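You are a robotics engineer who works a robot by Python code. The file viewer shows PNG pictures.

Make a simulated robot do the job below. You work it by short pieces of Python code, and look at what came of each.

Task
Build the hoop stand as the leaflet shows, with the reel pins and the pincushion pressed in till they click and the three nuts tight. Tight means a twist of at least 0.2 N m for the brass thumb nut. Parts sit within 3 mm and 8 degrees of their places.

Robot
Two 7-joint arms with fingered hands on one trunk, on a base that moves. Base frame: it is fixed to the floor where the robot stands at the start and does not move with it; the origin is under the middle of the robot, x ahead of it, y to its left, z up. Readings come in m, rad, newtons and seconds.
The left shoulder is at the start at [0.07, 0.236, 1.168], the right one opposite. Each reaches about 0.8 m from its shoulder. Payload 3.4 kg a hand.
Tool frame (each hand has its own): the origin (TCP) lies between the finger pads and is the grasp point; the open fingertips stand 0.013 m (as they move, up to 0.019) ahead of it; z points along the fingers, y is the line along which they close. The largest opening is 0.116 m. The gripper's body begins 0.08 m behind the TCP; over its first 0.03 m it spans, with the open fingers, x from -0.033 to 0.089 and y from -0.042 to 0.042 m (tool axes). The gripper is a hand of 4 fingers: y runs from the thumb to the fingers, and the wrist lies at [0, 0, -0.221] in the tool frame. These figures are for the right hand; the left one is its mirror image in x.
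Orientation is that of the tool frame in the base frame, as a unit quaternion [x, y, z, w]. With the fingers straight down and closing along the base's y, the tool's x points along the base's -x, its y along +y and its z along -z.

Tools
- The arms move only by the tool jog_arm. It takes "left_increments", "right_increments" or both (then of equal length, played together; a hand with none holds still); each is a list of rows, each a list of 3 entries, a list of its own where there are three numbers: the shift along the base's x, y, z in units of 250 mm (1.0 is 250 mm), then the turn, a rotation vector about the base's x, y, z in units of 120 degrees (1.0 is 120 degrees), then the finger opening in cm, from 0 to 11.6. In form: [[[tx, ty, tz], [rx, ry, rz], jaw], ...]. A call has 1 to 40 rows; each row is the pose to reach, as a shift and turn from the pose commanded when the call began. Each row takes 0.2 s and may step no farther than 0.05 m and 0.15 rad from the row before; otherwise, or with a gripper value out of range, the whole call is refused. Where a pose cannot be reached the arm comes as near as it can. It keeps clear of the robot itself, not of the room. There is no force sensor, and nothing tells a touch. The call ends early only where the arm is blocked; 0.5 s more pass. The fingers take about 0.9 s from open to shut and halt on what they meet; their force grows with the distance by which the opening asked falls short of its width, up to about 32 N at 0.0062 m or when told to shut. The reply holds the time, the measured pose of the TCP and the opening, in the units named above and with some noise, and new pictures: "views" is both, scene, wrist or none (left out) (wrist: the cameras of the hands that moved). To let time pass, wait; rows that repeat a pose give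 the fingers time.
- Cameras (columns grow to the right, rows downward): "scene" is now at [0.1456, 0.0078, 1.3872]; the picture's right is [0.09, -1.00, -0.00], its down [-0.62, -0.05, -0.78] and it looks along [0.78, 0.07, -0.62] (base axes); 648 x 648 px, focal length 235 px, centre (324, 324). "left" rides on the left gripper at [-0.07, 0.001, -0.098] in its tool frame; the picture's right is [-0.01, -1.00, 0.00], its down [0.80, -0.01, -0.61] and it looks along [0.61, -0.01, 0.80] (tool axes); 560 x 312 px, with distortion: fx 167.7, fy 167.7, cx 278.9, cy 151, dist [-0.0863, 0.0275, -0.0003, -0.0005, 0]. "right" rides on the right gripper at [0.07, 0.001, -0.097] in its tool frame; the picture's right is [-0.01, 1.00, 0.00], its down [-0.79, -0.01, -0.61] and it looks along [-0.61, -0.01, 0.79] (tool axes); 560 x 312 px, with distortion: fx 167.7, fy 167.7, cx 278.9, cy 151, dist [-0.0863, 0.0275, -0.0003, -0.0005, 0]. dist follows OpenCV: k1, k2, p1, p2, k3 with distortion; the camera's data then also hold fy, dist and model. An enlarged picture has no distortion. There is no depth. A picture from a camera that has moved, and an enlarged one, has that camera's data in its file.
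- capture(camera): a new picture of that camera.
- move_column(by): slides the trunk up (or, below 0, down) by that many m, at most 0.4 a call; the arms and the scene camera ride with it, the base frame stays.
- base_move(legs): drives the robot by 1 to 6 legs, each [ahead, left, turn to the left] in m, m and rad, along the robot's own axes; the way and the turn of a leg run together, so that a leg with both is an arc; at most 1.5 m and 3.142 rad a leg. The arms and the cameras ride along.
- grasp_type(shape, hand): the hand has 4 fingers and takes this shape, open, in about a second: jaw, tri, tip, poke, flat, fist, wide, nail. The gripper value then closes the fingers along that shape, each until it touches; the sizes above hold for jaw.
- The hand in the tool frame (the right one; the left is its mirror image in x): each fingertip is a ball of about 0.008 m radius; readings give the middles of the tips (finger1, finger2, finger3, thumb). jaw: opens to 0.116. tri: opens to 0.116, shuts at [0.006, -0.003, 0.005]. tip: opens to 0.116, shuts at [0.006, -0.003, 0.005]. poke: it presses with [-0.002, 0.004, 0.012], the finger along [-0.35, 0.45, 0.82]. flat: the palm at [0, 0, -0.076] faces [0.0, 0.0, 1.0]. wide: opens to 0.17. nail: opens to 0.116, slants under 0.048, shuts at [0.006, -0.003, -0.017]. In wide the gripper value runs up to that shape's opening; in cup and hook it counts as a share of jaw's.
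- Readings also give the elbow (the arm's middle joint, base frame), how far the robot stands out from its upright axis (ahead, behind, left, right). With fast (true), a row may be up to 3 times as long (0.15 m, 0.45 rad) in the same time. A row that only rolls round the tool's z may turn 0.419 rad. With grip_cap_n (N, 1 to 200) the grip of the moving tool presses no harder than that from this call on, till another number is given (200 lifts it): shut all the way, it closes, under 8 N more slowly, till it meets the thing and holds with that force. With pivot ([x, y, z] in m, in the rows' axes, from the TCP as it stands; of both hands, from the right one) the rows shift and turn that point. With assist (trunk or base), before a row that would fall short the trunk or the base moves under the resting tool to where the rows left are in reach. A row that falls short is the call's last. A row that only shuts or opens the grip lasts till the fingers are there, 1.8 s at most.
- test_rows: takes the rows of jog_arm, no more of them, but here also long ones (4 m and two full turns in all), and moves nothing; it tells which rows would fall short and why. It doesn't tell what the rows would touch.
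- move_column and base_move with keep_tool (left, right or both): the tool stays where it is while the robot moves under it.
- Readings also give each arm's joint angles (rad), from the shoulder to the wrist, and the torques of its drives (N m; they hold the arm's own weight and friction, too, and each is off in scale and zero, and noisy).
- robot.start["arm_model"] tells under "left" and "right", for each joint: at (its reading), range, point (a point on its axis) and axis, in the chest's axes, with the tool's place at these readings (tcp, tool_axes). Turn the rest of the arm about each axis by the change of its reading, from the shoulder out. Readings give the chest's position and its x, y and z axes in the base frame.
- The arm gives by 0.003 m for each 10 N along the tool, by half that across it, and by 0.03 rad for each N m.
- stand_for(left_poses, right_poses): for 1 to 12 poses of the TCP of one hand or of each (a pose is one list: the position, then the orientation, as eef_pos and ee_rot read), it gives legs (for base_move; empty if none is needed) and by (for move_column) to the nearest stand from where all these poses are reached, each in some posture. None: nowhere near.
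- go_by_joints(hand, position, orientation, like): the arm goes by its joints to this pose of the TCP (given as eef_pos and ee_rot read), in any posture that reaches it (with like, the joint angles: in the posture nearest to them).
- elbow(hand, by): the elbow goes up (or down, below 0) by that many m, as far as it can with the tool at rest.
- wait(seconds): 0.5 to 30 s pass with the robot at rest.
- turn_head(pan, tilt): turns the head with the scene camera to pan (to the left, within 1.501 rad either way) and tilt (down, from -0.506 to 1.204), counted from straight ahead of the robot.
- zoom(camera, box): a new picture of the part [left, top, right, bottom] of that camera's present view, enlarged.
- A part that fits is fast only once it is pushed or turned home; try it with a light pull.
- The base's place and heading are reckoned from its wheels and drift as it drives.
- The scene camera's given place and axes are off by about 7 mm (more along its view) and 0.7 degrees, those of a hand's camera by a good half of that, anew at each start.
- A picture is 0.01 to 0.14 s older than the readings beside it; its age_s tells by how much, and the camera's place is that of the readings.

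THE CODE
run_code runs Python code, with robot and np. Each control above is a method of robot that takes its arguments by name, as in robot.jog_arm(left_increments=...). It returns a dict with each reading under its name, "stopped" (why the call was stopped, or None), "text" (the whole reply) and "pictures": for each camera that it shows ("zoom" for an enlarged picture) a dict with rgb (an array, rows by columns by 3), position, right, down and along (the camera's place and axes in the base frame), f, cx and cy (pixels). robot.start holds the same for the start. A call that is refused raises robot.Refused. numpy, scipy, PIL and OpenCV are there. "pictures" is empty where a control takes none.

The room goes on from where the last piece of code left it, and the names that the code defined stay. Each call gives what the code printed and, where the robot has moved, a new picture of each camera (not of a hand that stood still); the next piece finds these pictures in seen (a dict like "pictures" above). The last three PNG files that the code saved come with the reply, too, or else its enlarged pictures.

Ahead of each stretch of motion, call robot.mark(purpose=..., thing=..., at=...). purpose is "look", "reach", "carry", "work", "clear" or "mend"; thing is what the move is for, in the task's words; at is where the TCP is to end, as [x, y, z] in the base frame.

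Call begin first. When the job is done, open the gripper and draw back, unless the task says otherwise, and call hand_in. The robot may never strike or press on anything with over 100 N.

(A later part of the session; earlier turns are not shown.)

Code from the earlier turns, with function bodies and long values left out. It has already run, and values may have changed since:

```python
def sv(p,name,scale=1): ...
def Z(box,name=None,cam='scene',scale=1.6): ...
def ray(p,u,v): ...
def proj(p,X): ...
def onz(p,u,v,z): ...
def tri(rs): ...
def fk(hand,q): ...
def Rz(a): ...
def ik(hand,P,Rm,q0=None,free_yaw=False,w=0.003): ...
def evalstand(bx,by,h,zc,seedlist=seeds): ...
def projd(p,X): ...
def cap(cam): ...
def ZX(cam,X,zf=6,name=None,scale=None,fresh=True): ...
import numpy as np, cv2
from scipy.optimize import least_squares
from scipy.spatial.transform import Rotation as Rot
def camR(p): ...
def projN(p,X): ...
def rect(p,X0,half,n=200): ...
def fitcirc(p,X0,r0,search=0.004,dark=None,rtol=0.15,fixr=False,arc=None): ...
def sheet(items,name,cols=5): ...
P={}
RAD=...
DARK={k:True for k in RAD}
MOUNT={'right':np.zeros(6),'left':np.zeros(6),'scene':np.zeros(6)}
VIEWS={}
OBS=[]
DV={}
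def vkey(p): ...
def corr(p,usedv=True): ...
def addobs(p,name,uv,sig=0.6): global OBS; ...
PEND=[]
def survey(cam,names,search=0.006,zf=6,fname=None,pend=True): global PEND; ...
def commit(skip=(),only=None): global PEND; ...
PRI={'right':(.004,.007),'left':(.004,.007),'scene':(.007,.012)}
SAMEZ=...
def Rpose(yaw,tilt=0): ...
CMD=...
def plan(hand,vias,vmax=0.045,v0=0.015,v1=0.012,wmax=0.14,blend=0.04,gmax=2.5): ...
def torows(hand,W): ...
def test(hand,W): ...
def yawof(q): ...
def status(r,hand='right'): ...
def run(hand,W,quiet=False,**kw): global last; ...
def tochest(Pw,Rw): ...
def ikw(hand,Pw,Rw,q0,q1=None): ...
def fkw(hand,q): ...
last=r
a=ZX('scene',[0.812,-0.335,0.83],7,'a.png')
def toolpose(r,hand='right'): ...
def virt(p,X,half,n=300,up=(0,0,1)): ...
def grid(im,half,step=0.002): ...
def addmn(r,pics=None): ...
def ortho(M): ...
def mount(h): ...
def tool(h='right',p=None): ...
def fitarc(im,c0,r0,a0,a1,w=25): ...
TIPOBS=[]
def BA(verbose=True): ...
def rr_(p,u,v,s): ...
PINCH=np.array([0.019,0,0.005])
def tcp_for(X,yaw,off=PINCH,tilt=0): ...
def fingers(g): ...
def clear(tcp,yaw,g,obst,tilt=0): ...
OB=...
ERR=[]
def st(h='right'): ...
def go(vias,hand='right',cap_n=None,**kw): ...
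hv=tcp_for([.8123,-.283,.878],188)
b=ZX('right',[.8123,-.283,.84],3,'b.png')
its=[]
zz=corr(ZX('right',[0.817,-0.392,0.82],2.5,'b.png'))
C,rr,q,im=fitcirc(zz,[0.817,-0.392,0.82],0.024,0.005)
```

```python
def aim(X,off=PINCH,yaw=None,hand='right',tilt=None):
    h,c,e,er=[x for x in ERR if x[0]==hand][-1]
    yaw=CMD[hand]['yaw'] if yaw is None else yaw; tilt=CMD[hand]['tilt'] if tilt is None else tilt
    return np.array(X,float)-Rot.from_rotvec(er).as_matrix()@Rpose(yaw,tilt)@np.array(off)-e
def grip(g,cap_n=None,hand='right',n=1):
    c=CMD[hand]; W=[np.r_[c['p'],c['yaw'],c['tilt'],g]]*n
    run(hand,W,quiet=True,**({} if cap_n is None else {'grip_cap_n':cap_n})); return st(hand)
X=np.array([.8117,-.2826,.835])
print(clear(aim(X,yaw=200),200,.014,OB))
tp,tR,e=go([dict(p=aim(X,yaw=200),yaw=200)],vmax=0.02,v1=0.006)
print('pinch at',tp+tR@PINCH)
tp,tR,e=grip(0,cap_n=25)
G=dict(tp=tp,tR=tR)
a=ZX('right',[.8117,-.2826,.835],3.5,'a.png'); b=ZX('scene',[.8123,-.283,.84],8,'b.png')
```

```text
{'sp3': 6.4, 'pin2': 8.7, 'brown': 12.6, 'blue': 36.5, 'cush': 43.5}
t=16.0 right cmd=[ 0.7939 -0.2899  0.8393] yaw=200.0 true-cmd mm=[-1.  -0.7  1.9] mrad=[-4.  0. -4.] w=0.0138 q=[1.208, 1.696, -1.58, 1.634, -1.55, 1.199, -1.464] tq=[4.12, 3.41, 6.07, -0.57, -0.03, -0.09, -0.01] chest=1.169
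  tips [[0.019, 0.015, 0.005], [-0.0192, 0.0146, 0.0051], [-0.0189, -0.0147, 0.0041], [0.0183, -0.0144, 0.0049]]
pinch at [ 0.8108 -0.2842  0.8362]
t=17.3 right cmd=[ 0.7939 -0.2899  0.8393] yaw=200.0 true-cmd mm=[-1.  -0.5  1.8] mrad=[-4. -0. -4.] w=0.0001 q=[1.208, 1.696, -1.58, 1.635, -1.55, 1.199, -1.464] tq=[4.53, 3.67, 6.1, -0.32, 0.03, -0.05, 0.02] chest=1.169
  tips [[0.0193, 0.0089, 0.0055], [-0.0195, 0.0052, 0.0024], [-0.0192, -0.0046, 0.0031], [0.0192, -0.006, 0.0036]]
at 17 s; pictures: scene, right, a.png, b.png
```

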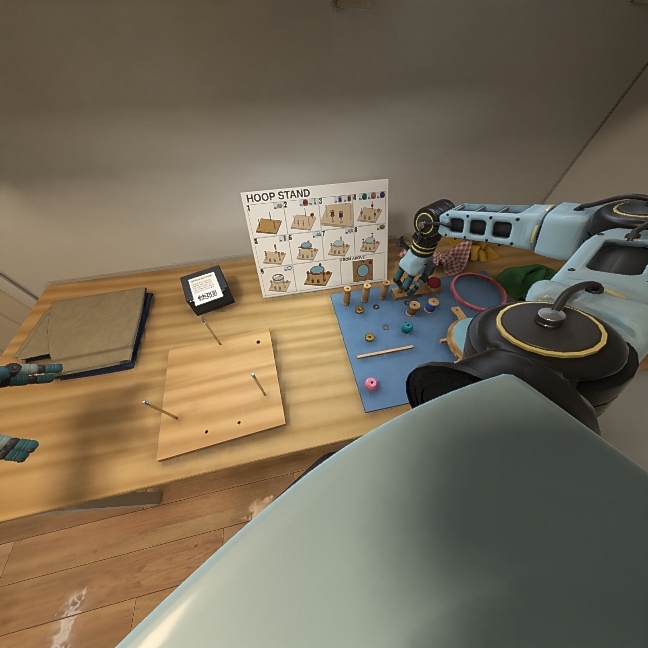

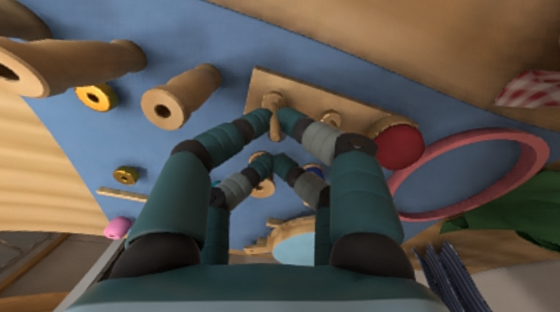

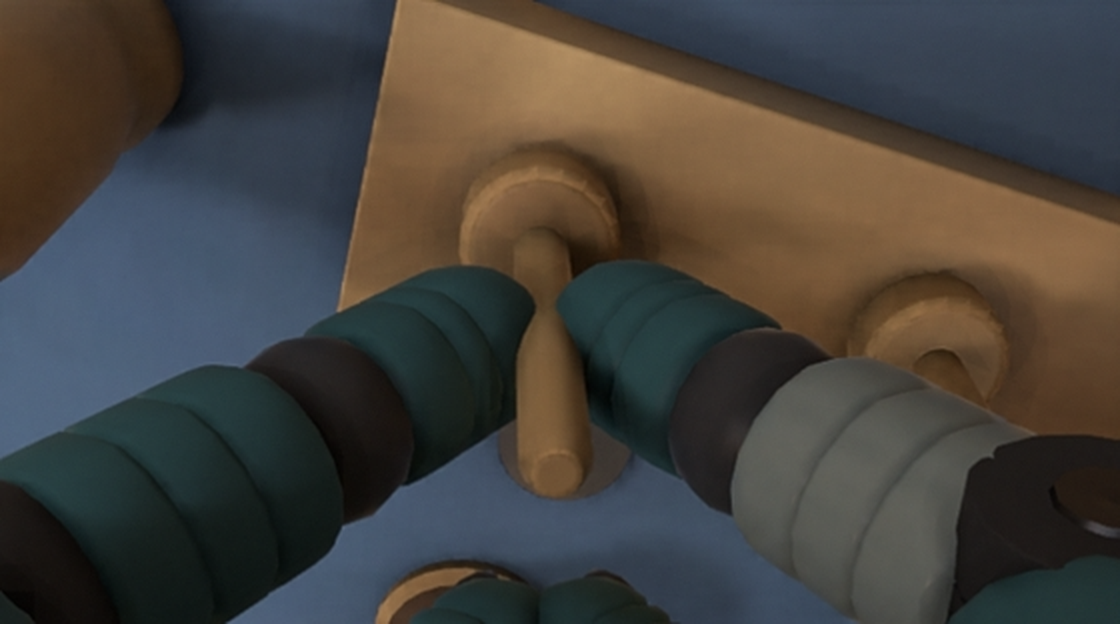

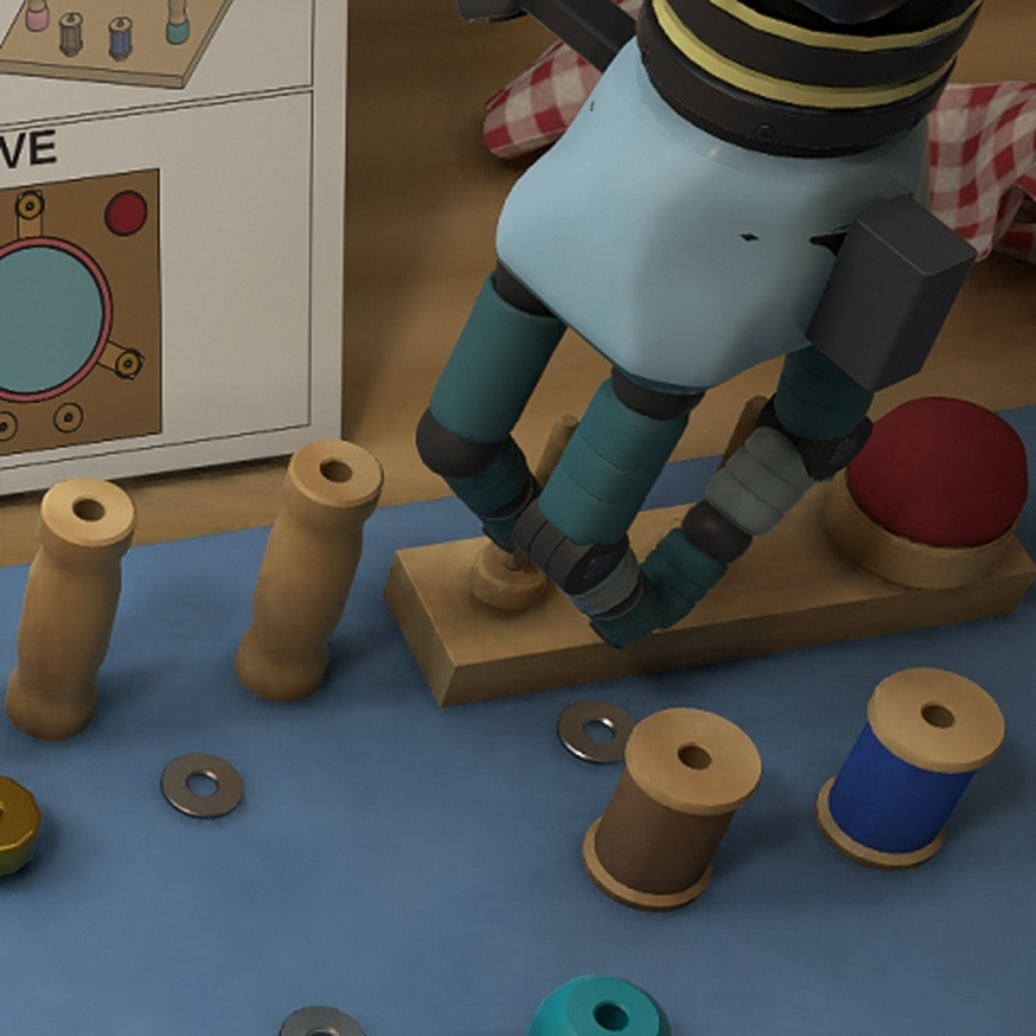

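```python
zz=corr(ZX('right',[.8117,-.2826,.835],3.5)); its=[]
C,rr,q,im=fitcirc(zz,[.8117,-.2826,.8595],0.002,0.003); print(C,rr,q); its.append(('top',im))
C,rr,q,im=fitcirc(zz,[.8117,-.2826,.8135],0.0086,0.002,arc=(np.radians(-190),np.radians(-20))); print(C,rr,q); its.append(('collar',im))
sheet(its,'a.png')
c=ZX('left',[.8117,-.2826,.835],9,'b.png')
```

```text
[ 0.8121 -0.2818  0.8595] 0.0016021750620398578 (0.06756631805481561, 0.5694444444444444)
[ 0.8113 -0.2846  0.8135] 0.008930475250187789 (0.08670524515029476, 0.9861111111111112)
at 17 s; pictures: a.png, b.png
```

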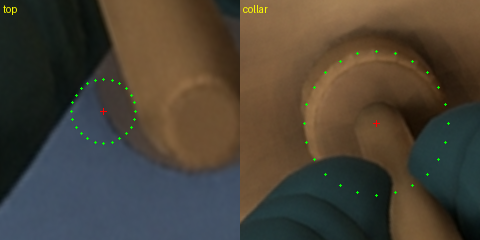

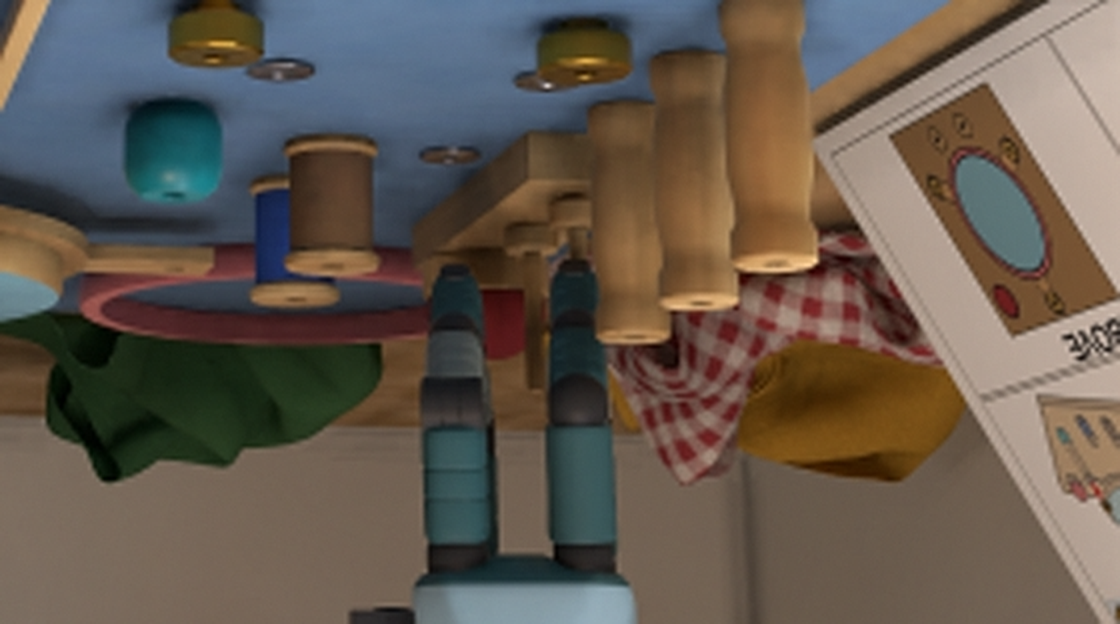

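```python
tgt=tcp_for([*P['holeL'][:2],0.860],186)
robot.mark(purpose='carry',thing='reel pin',at=[float(x) for x in tcp_for([*P['holeL'][:2],0.83],186)])
c0=CMD['right']['p']
W=plan('right',[dict(p=c0+[0,0,0.04],blend=0.015),dict(p=[0.76,-0.25,0.965],blend=0.06),dict(p=[0.56,0.02,0.985],yaw=190,blend=0.1),dict(p=[tgt[0],tgt[1],0.975],yaw=186,blend=0.06),dict(p=tgt)],v0=0.008)
print(len(W)); test('right',W[:40])
```

```text
22
every row is in reach
right fingertips at the last pose, as now bent (base frame): [[0.488, 0.265, 0.86], [0.45, 0.265, 0.862], [0.448, 0.275, 0.862], [0.486, 0.28, 0.861]]
at 17 s; pictures: scene
```

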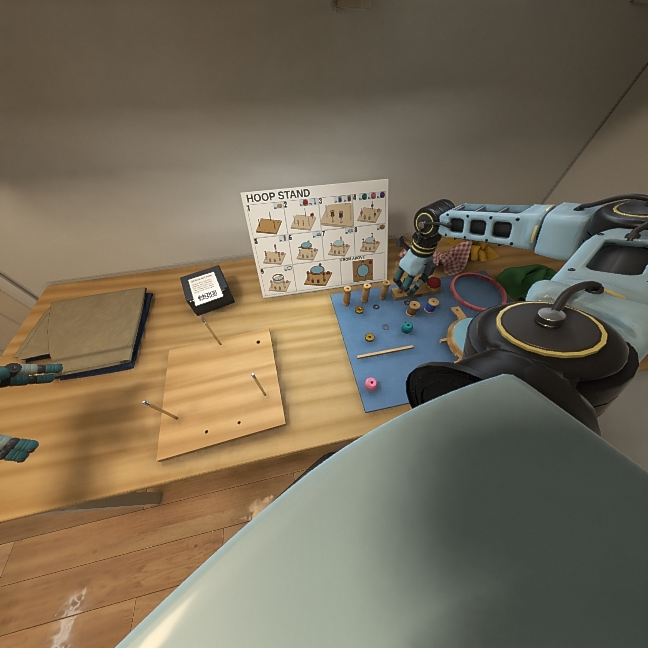

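```python
tp,tR,e=go([dict(d=[0,0,0.035])],v0=0.006,v1=0.015)
a=ZX('right',tp+tR@np.array([.019,0,.02]),3.5,'a.png'); b=ZX('scene',[.8123,-.283,.84],8,'b.png'); c=ZX('left',[.8117,-.2826,.845],9,'c.png')
```

```text
t=18.5 right cmd=[ 0.7939 -0.2899  0.8743] yaw=200.0 true-cmd mm=[0.9 0.2 1.1] mrad=[-5. -1. -3.] w=0.0001 q=[1.237, 1.735, -1.508, 1.674, -1.546, 1.299, -1.463] tq=[4.86, 3.84, 6.76, -0.3, 0.08, 0.04, -0.02] chest=1.169
  tips [[0.0193, 0.0089, 0.0055], [-0.0195, 0.0052, 0.0024], [-0.0192, -0.0046, 0.0031], [0.0197, -0.0069, 0.0054]]
at 18 s; pictures: scene, right, a.png, b.png, c.png
```

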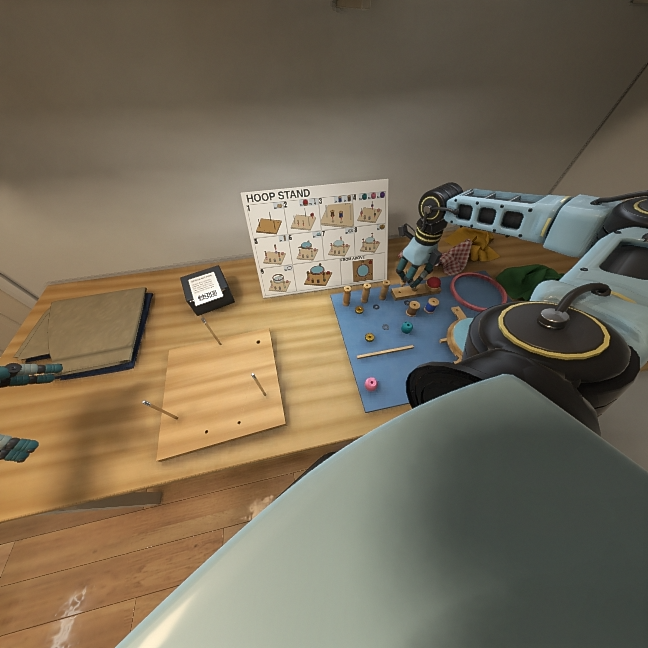

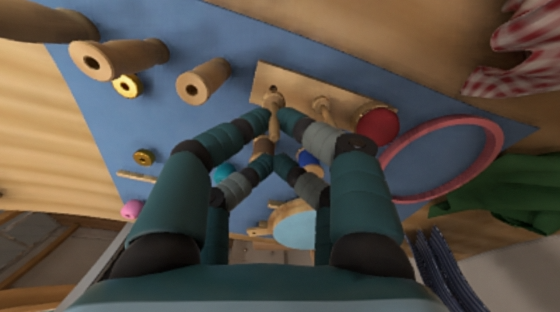

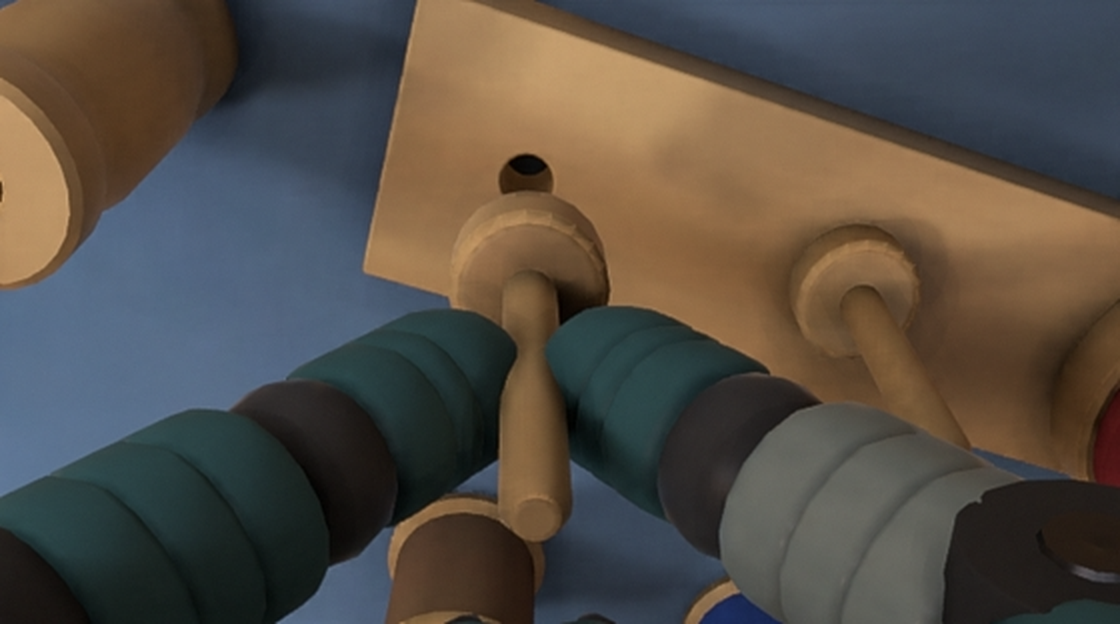

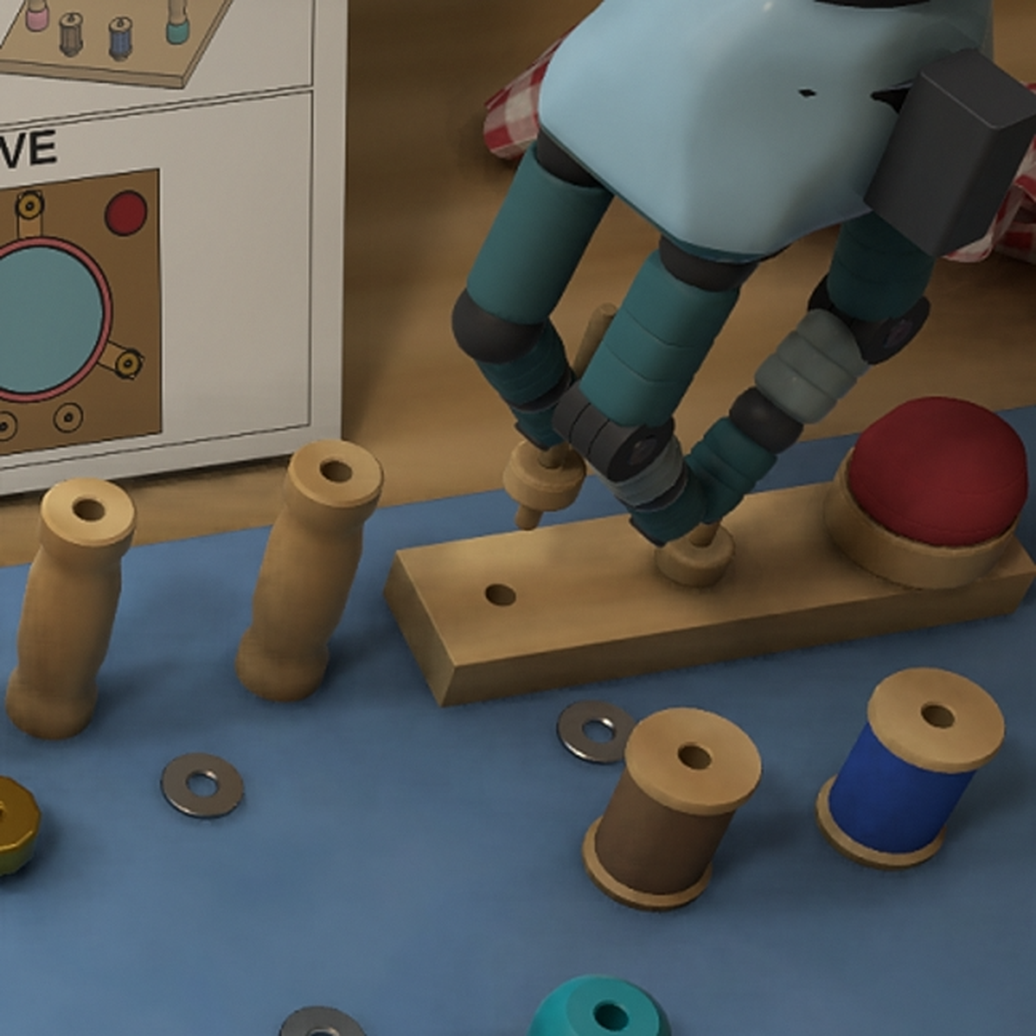

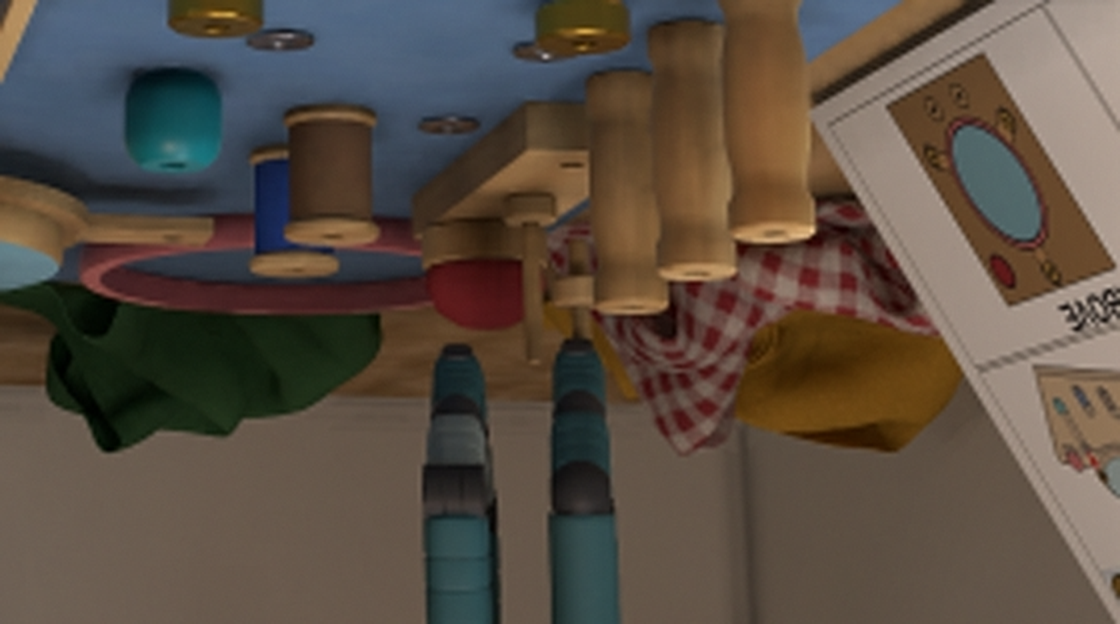

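```python
tp,tR,e=go([dict(p=[0.77,-0.27,0.965],blend=0.06),dict(p=[0.56,0.02,0.985],yaw=190,blend=0.1),dict(p=[tgt[0],tgt[1],0.975],yaw=186,blend=0.06),dict(p=tgt)],v0=0.015,v1=0.008)
Xp=tp+tR@np.array([.019,0,.04])
a=ZX('right',Xp,3.5,'a.png'); b=ZX('left',Xp,6,'b.png'); c=ZX('scene',Xp,8,'c.png')
```

```text
t=24.0 right cmd=[0.4679 0.272  0.865 ] yaw=186.0 true-cmd mm=[-0.7  1.3 -0.4] mrad=[1. 1. 4.] w=0.0001 q=[1.363, 0.028, -1.646, 1.67, -1.791, 1.511, 0.496] tq=[10.05, -1.11, 6.57, 1.28, 0.04, -0.03, -0.01] chest=1.1688
  tips [[0.0189, 0.0057, 0.0028], [-0.0195, 0.0052, 0.0024], [-0.0192, -0.0046, 0.0031], [0.0194, -0.0036, 0.0041]]
at 24 s; pictures: scene, right, a.png, b.png, c.png
```

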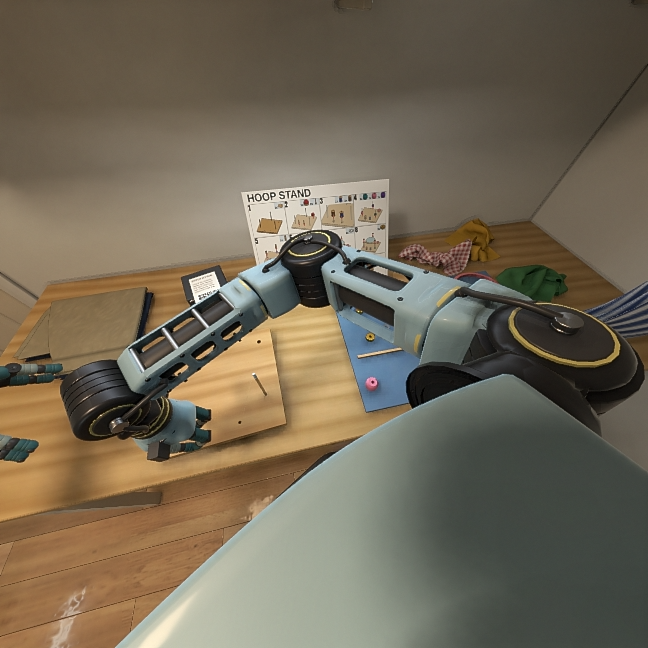

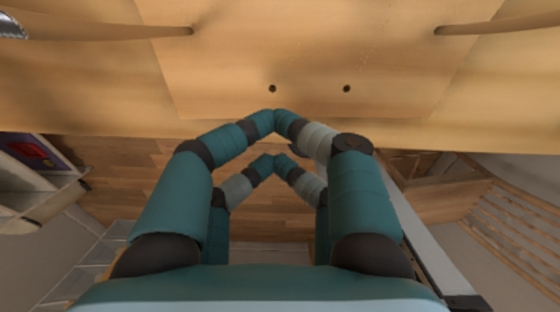

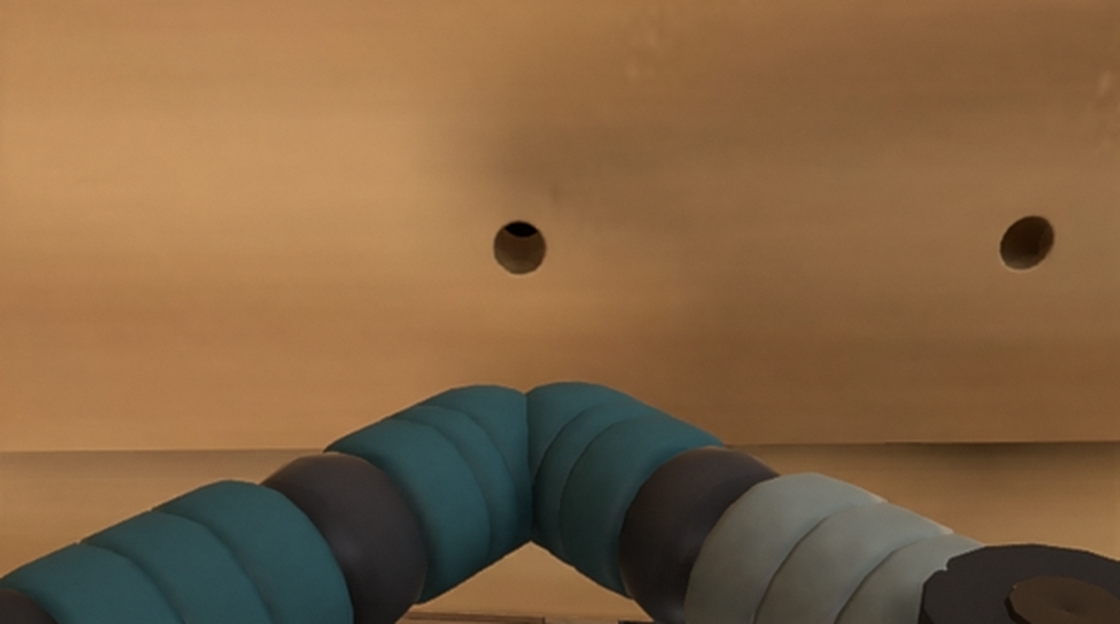

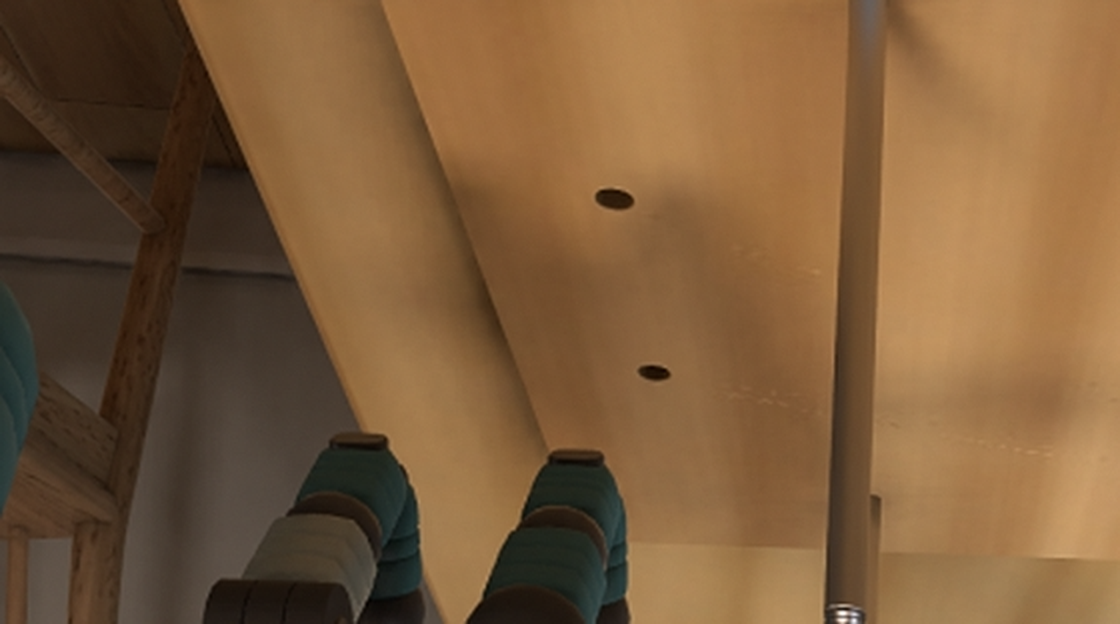

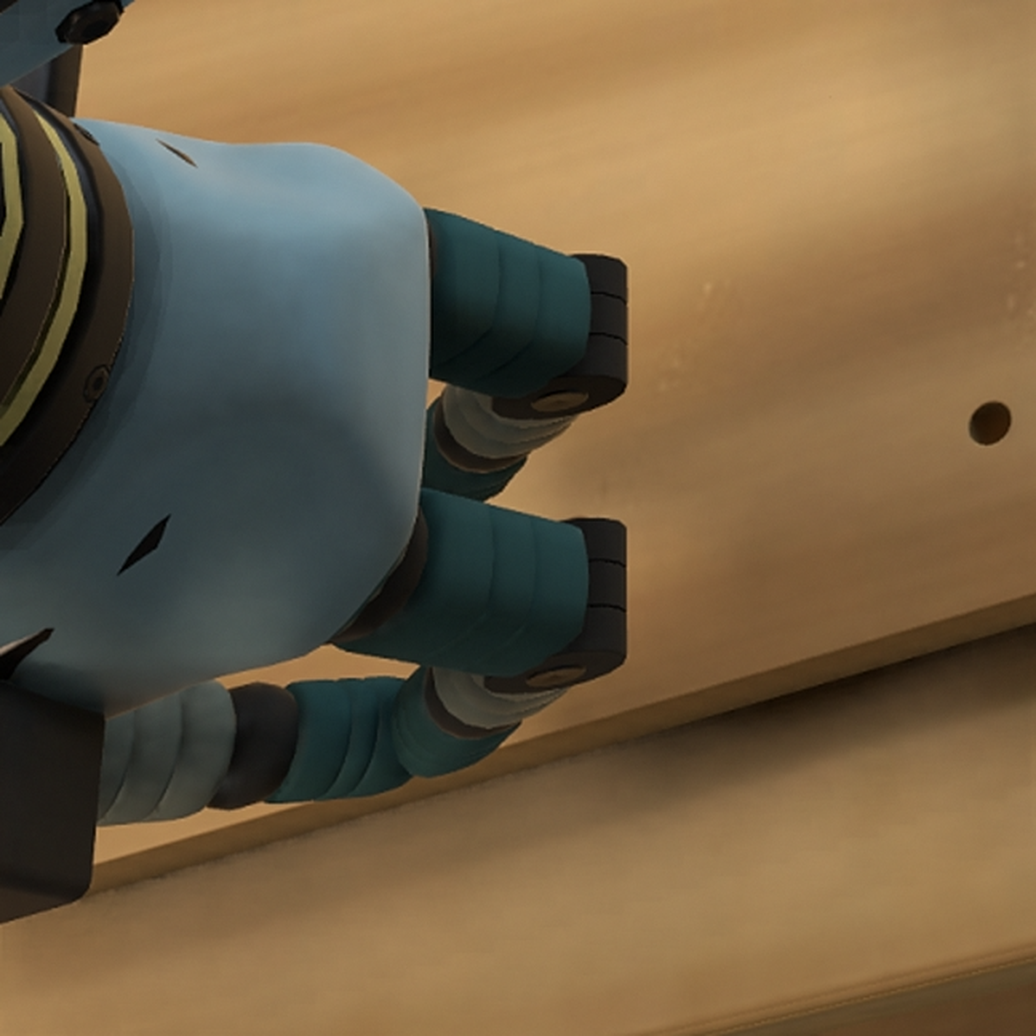

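```python
a=Z([330,260,490,420],'a.png'); b=ZX('left',[0.65,-0.1,0.80],3,'b.png'); c=Z([100,400,348,648],'c.png')
```

```text
at 24 s; pictures: a.png, b.png, c.png
```

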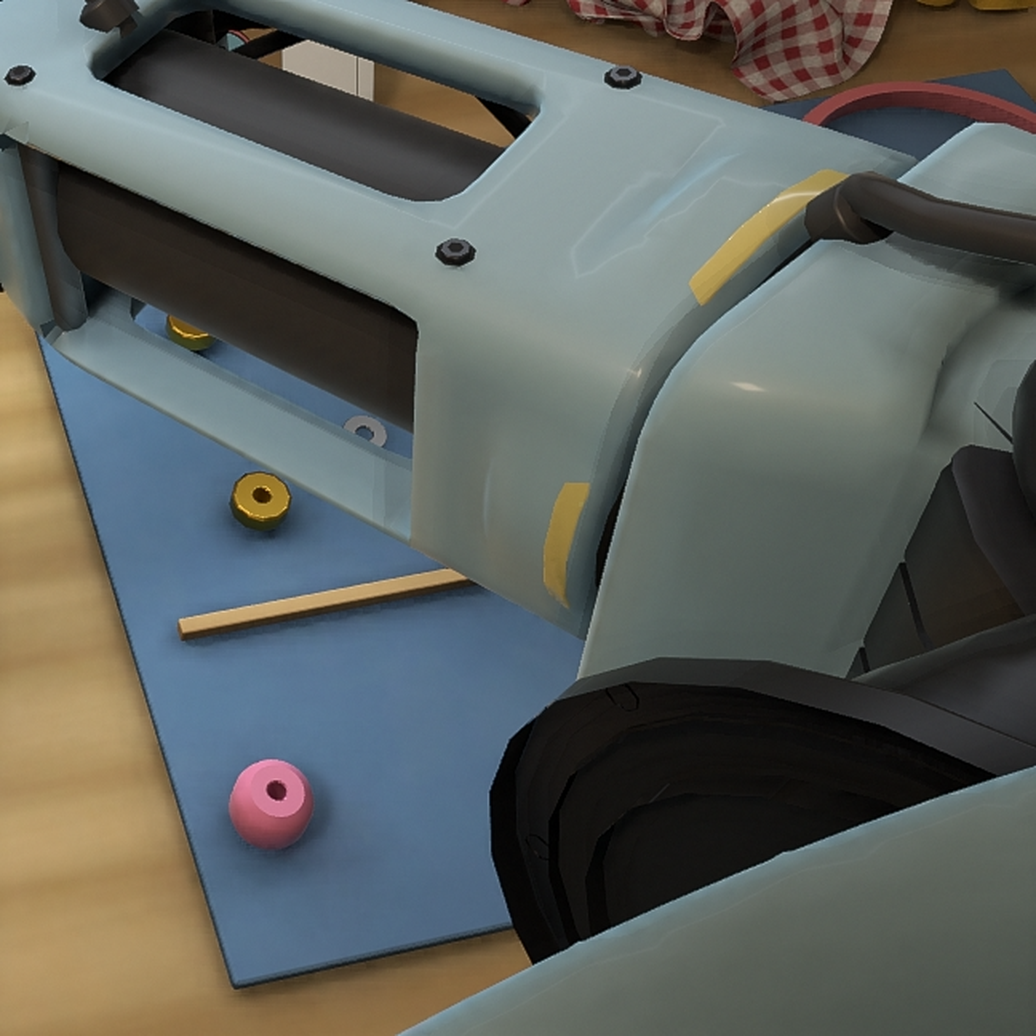

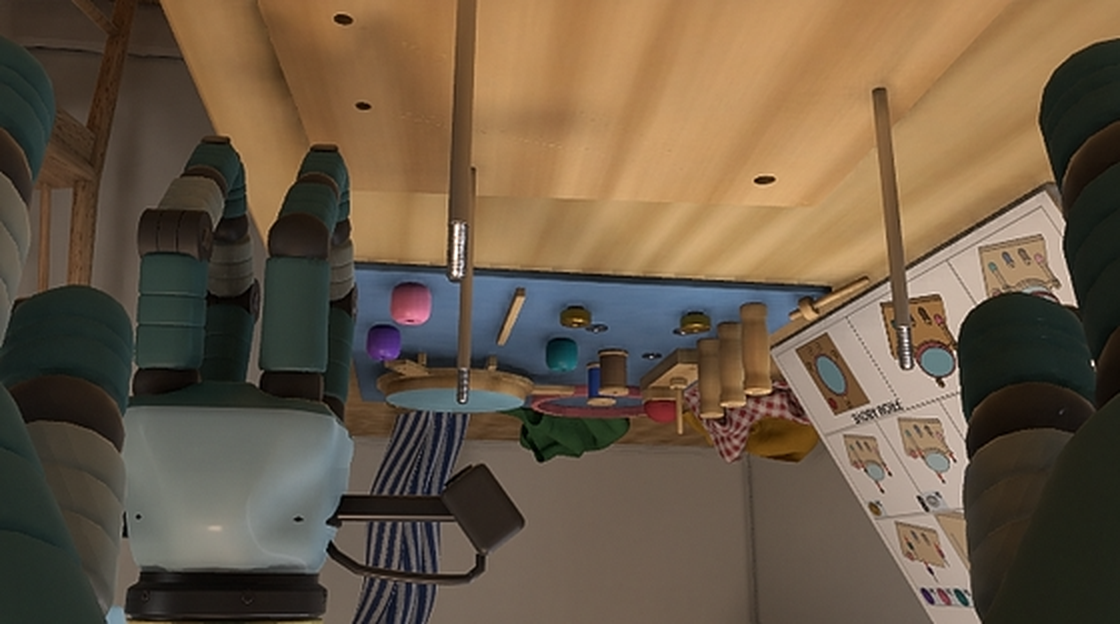

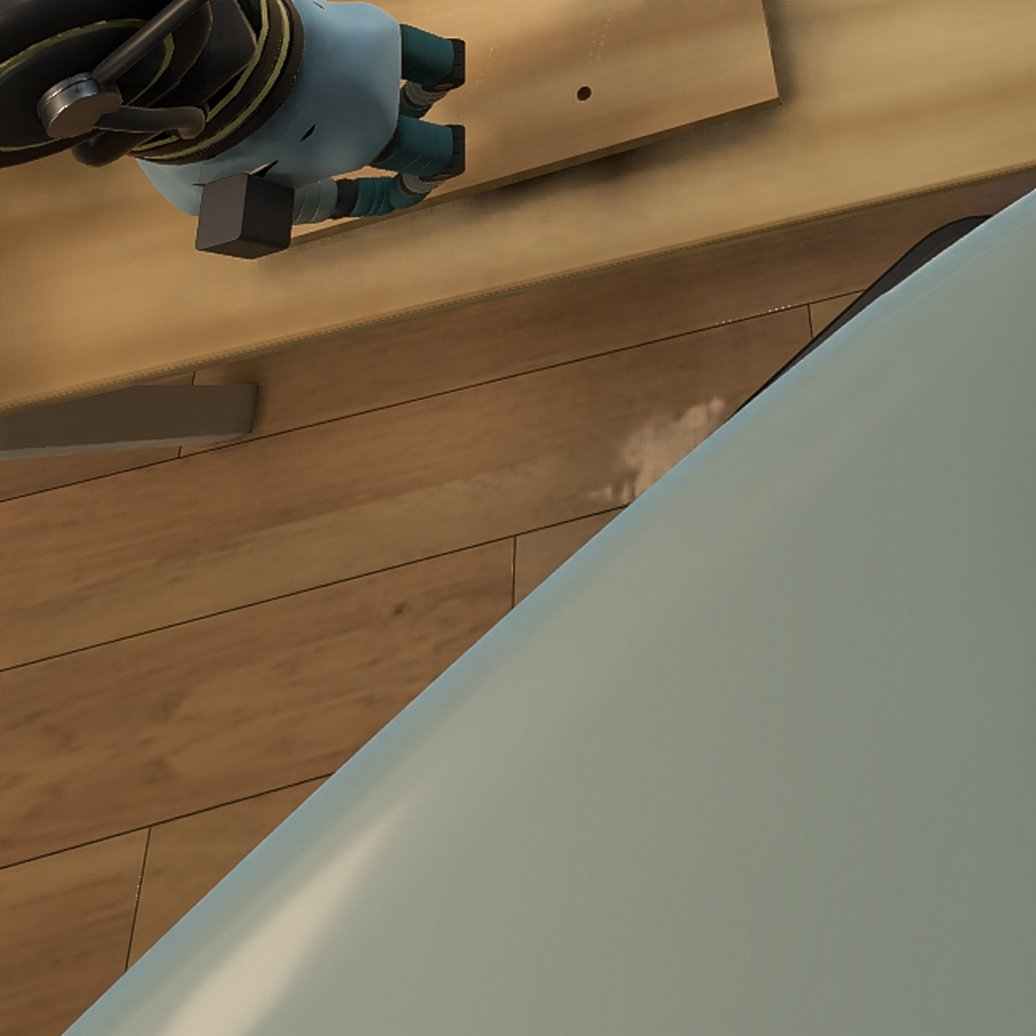

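```python
survey('right',['holeL','holeR','tipL','tipR'],search=0.003,fname=None); its=survey('left',['holeL','holeR','holeC'],search=0.003)
its=[(f'{i} {n}',fitcirc(corr(z),P[n],RAD[n],0.003,DARK.get(n))[3]) for i,(z,n,uv) in enumerate(PEND)]; sheet(its,'a.png')
for z,n,uv in PEND: print(z['cam'],n,((onz(corr(z),*uv,P[n][2])-P[n])*1000).round(1))
Lp=ZX('left',[0.85,-0.09,0.79],8,'b.png')
import os; print(sorted(os.listdir('.'))[-40:])
```

```text
right holeL [1.3 2.6 0. ]
right holeR [1.4 2.1 0. ]
left holeL [-0.6 -0.4  0. ]
left holeR [-0.3 -0.3  0. ]
left holeC [ 0.7 -0.6  0. ]
['.link', '.mark', '.new', '.shown', 'a.png', 'b.png', 'c.png', 'now.json', 'pics', 'printed.txt', 'vis.py']
at 24 s; pictures: a.png, b.png
```

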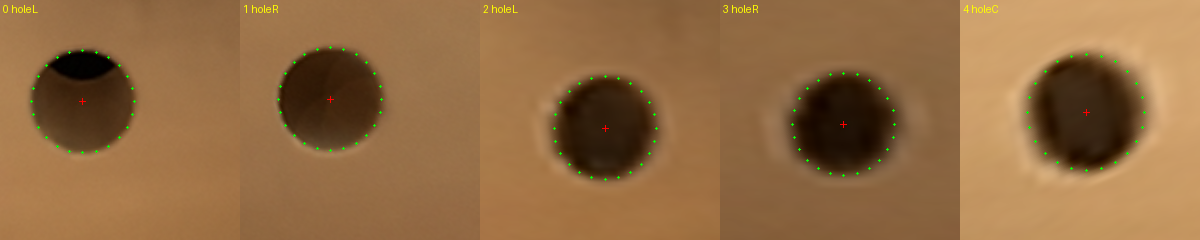

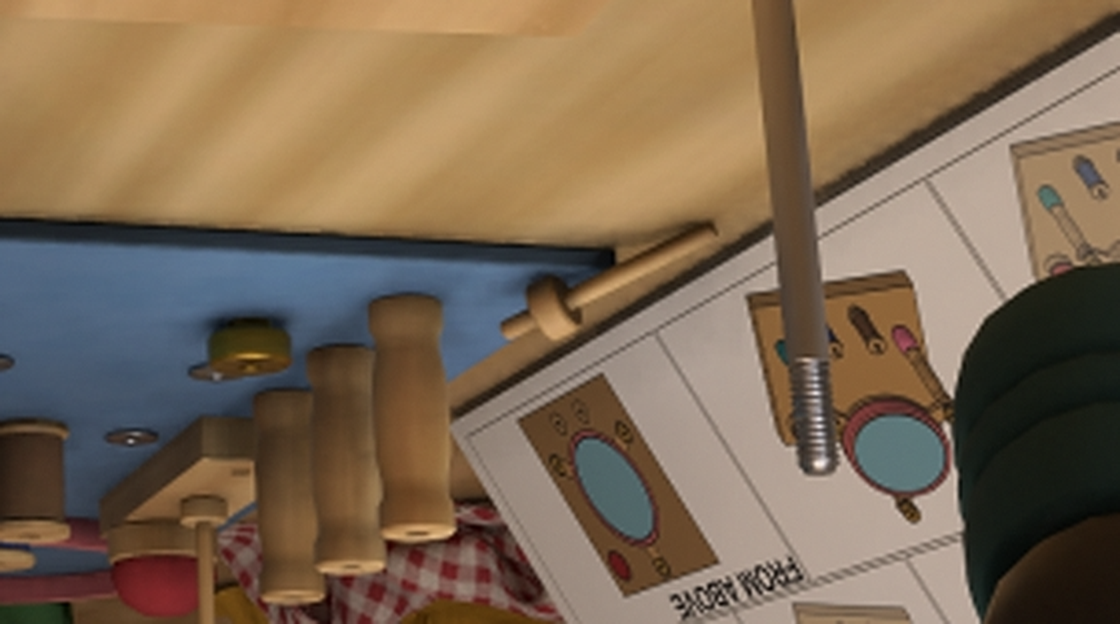

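```python
commit()
src='''
def BA(verbose=True,dvp=.0001,dvr=.0002,fs=0.01):
    names=sorted({o[1] for o in OBS}); vk=list(dict.fromkeys(o[0] for o in OBS)); cams=['right','left','scene']
    ni={n:i for i,n in enumerate(names)}; vi={k:i for i,k in enumerate(vk)}
    V=np.array([vi[o[0]] for o in OBS]);N=np.array([ni[o[1]] for o in OBS]);XY=np.array([o[2] for o in OBS]);SG=np.array([o[3] for o in OBS])
    VC=np.array([cams.index(VIEWS[k][0]) for k in vk]);VP=np.array([VIEWS[k][1] for k in vk]);VR=np.array([VIEWS[k][2] for k in vk])
    P0=np.array([P[n] for n in names])
    pri=np.array([[PRI[c][0]]*3+[PRI[c][1]]*3+[fs] for c in cams])
    dvs=np.array([[dvp]*3+[dvr]*3 for k in vk])
    mt,mR=mount('right'); TT=np.array([t for t,n in TIPOBS]); TN=np.array([n for t,n in TIPOBS])
    def un(x): return x[:21].reshape(3,7),x[21:21+6*len(vk)].reshape(-1,6),x[21+6*len(vk):].reshape(-1,3)
    def res(x):
        m,dv,X=un(x)
        pos=VP+np.einsum('vij,vj->vi',VR,m[VC,:3])+dv[:,:3]
        R=Rot.from_rotvec(dv[:,3:]).as_matrix()@VR@Rot.from_rotvec(m[VC,3:6]).as_matrix()
        d=np.einsum('oji,oj->oi',R[V],X[N]-pos[V])
        e=(d[:,:2]/d[:,2:]*(1+m[VC[V],6:7])-XY)/np.sqrt(SG[:,None]**2/2+(0.00012/d[:,2:])**2)
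        ex=[]
        D={n:X[i] for n,i in ni.items()}
        for grp in SAMEZ:
            g=[D[n][2] for n in grp if n in D]
            if len(g)>1: ex+=list((np.array(g)-np.mean(g))/0.00015)
        dt=(TT-(mt+mR@m[0,:3]))@(mR@Rot.from_rotvec(m[0,3:6]).as_matrix())
        et=(dt[:,:2]/dt[:,2:]*(1+m[0,6])-TN)*dt[:,2:]/0.0008
        return np.r_[e.ravel(),(m/pri).ravel(),(dv/dvs).ravel(),((X-P0)/0.05).ravel(),ex,et.ravel()]
    x0=np.r_[np.array([np.r_[MOUNT[c],FS[c]] for c in cams]).ravel(),np.array([DV.get(k,np.zeros(6)) for k in vk]).ravel(),P0.ravel()]
    s=least_squares(res,x0,loss='soft_l1',f_scale=2.5,x_scale=1e-3)
    m,dv,X=un(s.x)
    for i,c in enumerate(cams): MOUNT[c]=m[i,:6]; FS[c]=m[i,6]
    for k,i in vi.items(): DV[k]=dv[i]
    sd=np.sqrt(np.diag(np.linalg.inv(s.jac.T@s.jac))); ms,_,Xs=un(sd)
    for n,i in ni.items(): P[n]=X[i].copy()
    e=np.linalg.norm(s.fun[:2*len(OBS)].reshape(-1,2),axis=1)
    if verbose:
        print('n',len(OBS),'cost',round(s.cost,1),'rms',np.sqrt((e**2).mean()).round(2),'worst',[(OBS[i][0][0],OBS[i][1],float(round(e[i],1))) for i in np.argsort(-e)[:4]],'tips',(s.fun[-2*len(TT):]*0.8).round(1))
        for i,c in enumerate(cams): print(c,(m[i]*1000).round(1),'+-',(ms[i]*1000).round(1))
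        if verbose==3:
            for k in vk: print(k[:4],(DV[k]*1000).round(2))
        if verbose==1:
            for n,i in ni.items(): print(n,X[i],(Xs[i]*1000).round(1))
    return e
def corr(p,usedv=True):
    m=MOUNT[p['cam']]; R=ortho(camR(p))
    pos=p['position']+R@m[:3]; R2=R@Rot.from_rotvec(m[3:]).as_matrix()
    k=vkey(p)
    if usedv and k in DV: pos=pos+DV[k][:3]; R2=Rot.from_rotvec(DV[k][3:]).as_matrix()@R2
    q=dict(p); q.update(position=pos,right=R2[:,0],down=R2[:,1],along=R2[:,2],f=p['f']*(1+FS[p['cam']])); return q
'''
exec(src); FS={'right':0.,'left':0.,'scene':0.}
def vkey(p): return (p['cam'],)+tuple(float(x) for x in np.round(p['position'],4))+tuple(float(x) for x in np.round(p['along'],4))
_=BA(2,fs=1e-5); _=BA(2,fs=0.01); _=BA(3,dvp=0.0007,dvr=0.001,fs=1e-5)
```

```text
n 68 cost 36.8 rms 0.75 worst [('right', 'holeL', 2.1), ('right', 'holeL', 1.8), ('right', 'blue', 1.7), ('right', 'blue', 1.6)] tips [-0.3 -0.7 -0.5 -0.3 -0.5 -0.3 -0.6 -0.7]
right [ 3.6 -0.1  3.2  6.6  6.2  3.8 -0. ] +- [0.2 0.4 0.5 0.7 0.4 0.4 0. ]
left [-2.5 -0.1 -1.3 -2.5 -6.2  2.5 -0. ] +- [1.1 0.8 0.6 1.7 2.3 1.3 0. ]
scene [ 0.1  2.8  7.8 -2.1 -3.7  4.1  0. ] +- [0.8 1.1 0.6 1.6 1.2 0.7 0. ]
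n 68 cost 35.9 rms 0.73 worst [('right', 'holeL', 2.0), ('right', 'holeL', 1.8), ('right', 'blue', 1.7), ('right', 'blue', 1.6)] tips [-0.3 -0.6 -0.4 -0.2 -0.5 -0.3 -0.6 -0.6]
right [ 3.6 -0.2  3.3  6.5  6.3  3.7 -0.3] +- [0.2 0.4 0.6 0.7 0.4 0.4 1.3]
left [-1.6 -0.4 -0.4 -3.3 -7.9  1.8 -4.2] +- [1.4 0.8 1.  1.8 3.  1.5 3.5]
scene [ 0.2  3.1  6.4 -1.7 -3.8  4.2  2.4] +- [0.9 1.1 2.4 1.7 1.3 0.7 4. ]
n 68 cost 11.5 rms 0.36 worst [('right', 'blue', 1.0), ('right', 'brown', 0.8), ('right', 'blue', 0.8), ('right', 'teal', 0.7)] tips [-0.  -0.4 -0.2 -0.  -0.2 -0.  -0.3 -0.4]
right [ 3.4 -0.4  3.3  6.4  5.7  4.1  0. ] +- [0.3 0.4 0.8 1.1 1.1 1.2 0. ]
left [-1.8 -0.3 -1.7 -3.2 -6.5  1.1 -0. ] +- [1.5 1.4 1.  2.9 2.6 1.8 0. ]
scene [ 0.1  2.7  7.9 -1.9 -3.8  4.3  0. ] +- [1.2 1.3 1.1 2.  1.7 1.4 0. ]
('scene', np.float64(0.338), np.float64(0.0377), np.float64(1.3634)) [ 0.04  0.02 -0.04  0.05 -0.01  0.04]
('right', np.float64(0.5648), np.float64(-0.002), np.float64(1.215)) [ 0.52  0.17  0.82  0.66 -0.17  0.76]
('left', np.float64(0.6334), np.float64(0.4857), np.float64(1.111)) [-0.16  0.02 -0.14  0.06  0.01 -0.01]
('right', np.float64(0.8109), np.float64(-0.3546), np.float64(1.0167)) [-0.3   0.06  0.09 -0.39 -0.33 -0.27]
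('left', np.float64(0.5102), np.float64(0.5994), np.float64(0.9996)) [-0.22  0.5   0.28 -0.15  0.05  0.15]
('scene', np.float64(0.3381), np.float64(0.0368), np.float64(1.3618)) [-0.02 -0.02 -0.03 -0.    0.01 -0.05]
('right', np.float64(0.8631), np.float64(-0.2753), np.float64(0.9807)) [-0.04  0.07 -0.26  0.01 -0.03 -0.43]
('right', np.float64(0.5367), np.float64(0.2799), np.float64(0.9623)) [-0.02 -0.58 -0.43 -0.13 -0.03  0.04]
('left', np.float64(0.5088), np.float64(0.6024), np.float64(0.9997)) [ 0.21 -0.25 -0.23  0.06 -0.09 -0.24]
at 24 s; pictures: none, as the robot has not moved
```

```python
_=BA(False,dvp=0.0005,dvr=0.0007,fs=1e-5)
print({k:P[k] for k in ('holeL','holeR','pin2')})
X2=np.array([0.8139,-0.3326,0.832])
robot.mark(purpose='reach',thing='reel pin',at=[float(x) for x in tcp_for(X2,186)])
hv=tcp_for([X2[0],X2[1],0.875],186)
c0=CMD['right']['p']
tp,tR,e=go([dict(p=[c0[0],c0[1],0.96],blend=0.05),dict(p=[0.56,0.02,0.975],g=1.6,blend=0.1),dict(p=[hv[0],hv[1],0.95],blend=0.06),dict(p=hv)],v0=0.02,v1=0.008)
a=ZX('right',[*X2[:2],0.84],3.5,'a.png'); Sp=ZX('scene',[0.855,-0.08,0.79],8,'b.png'); Lp=ZX('left',[0.85,-0.09,0.79],8,'c.png')
```

```text
{'holeL': array([0.488 , 0.276 , 0.7999]), 'holeR': array([0.4956, 0.2062, 0.7999]), 'pin2': array([ 0.8134, -0.3327,  0.8594])}
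t=29.6 right cmd=[ 0.795  -0.3346  0.88  ] yaw=186.0 true-cmd mm=[0.2 0.4 0.7] mrad=[-1.  2.  4.] w=0.0158 q=[1.227, 1.784, -1.496, 1.583, -1.499, 1.304, -1.37] tq=[3.42, 4.16, 6.62, -0.31, 0.0, -0.05, 0.11] chest=1.1677
  tips [[0.019, 0.0162, 0.0038], [-0.0188, 0.0158, 0.0052], [-0.0183, -0.0151, 0.0042], [0.019, -0.0158, 0.006]]
at 30 s; pictures: scene, right, a.png, b.png, c.png
```

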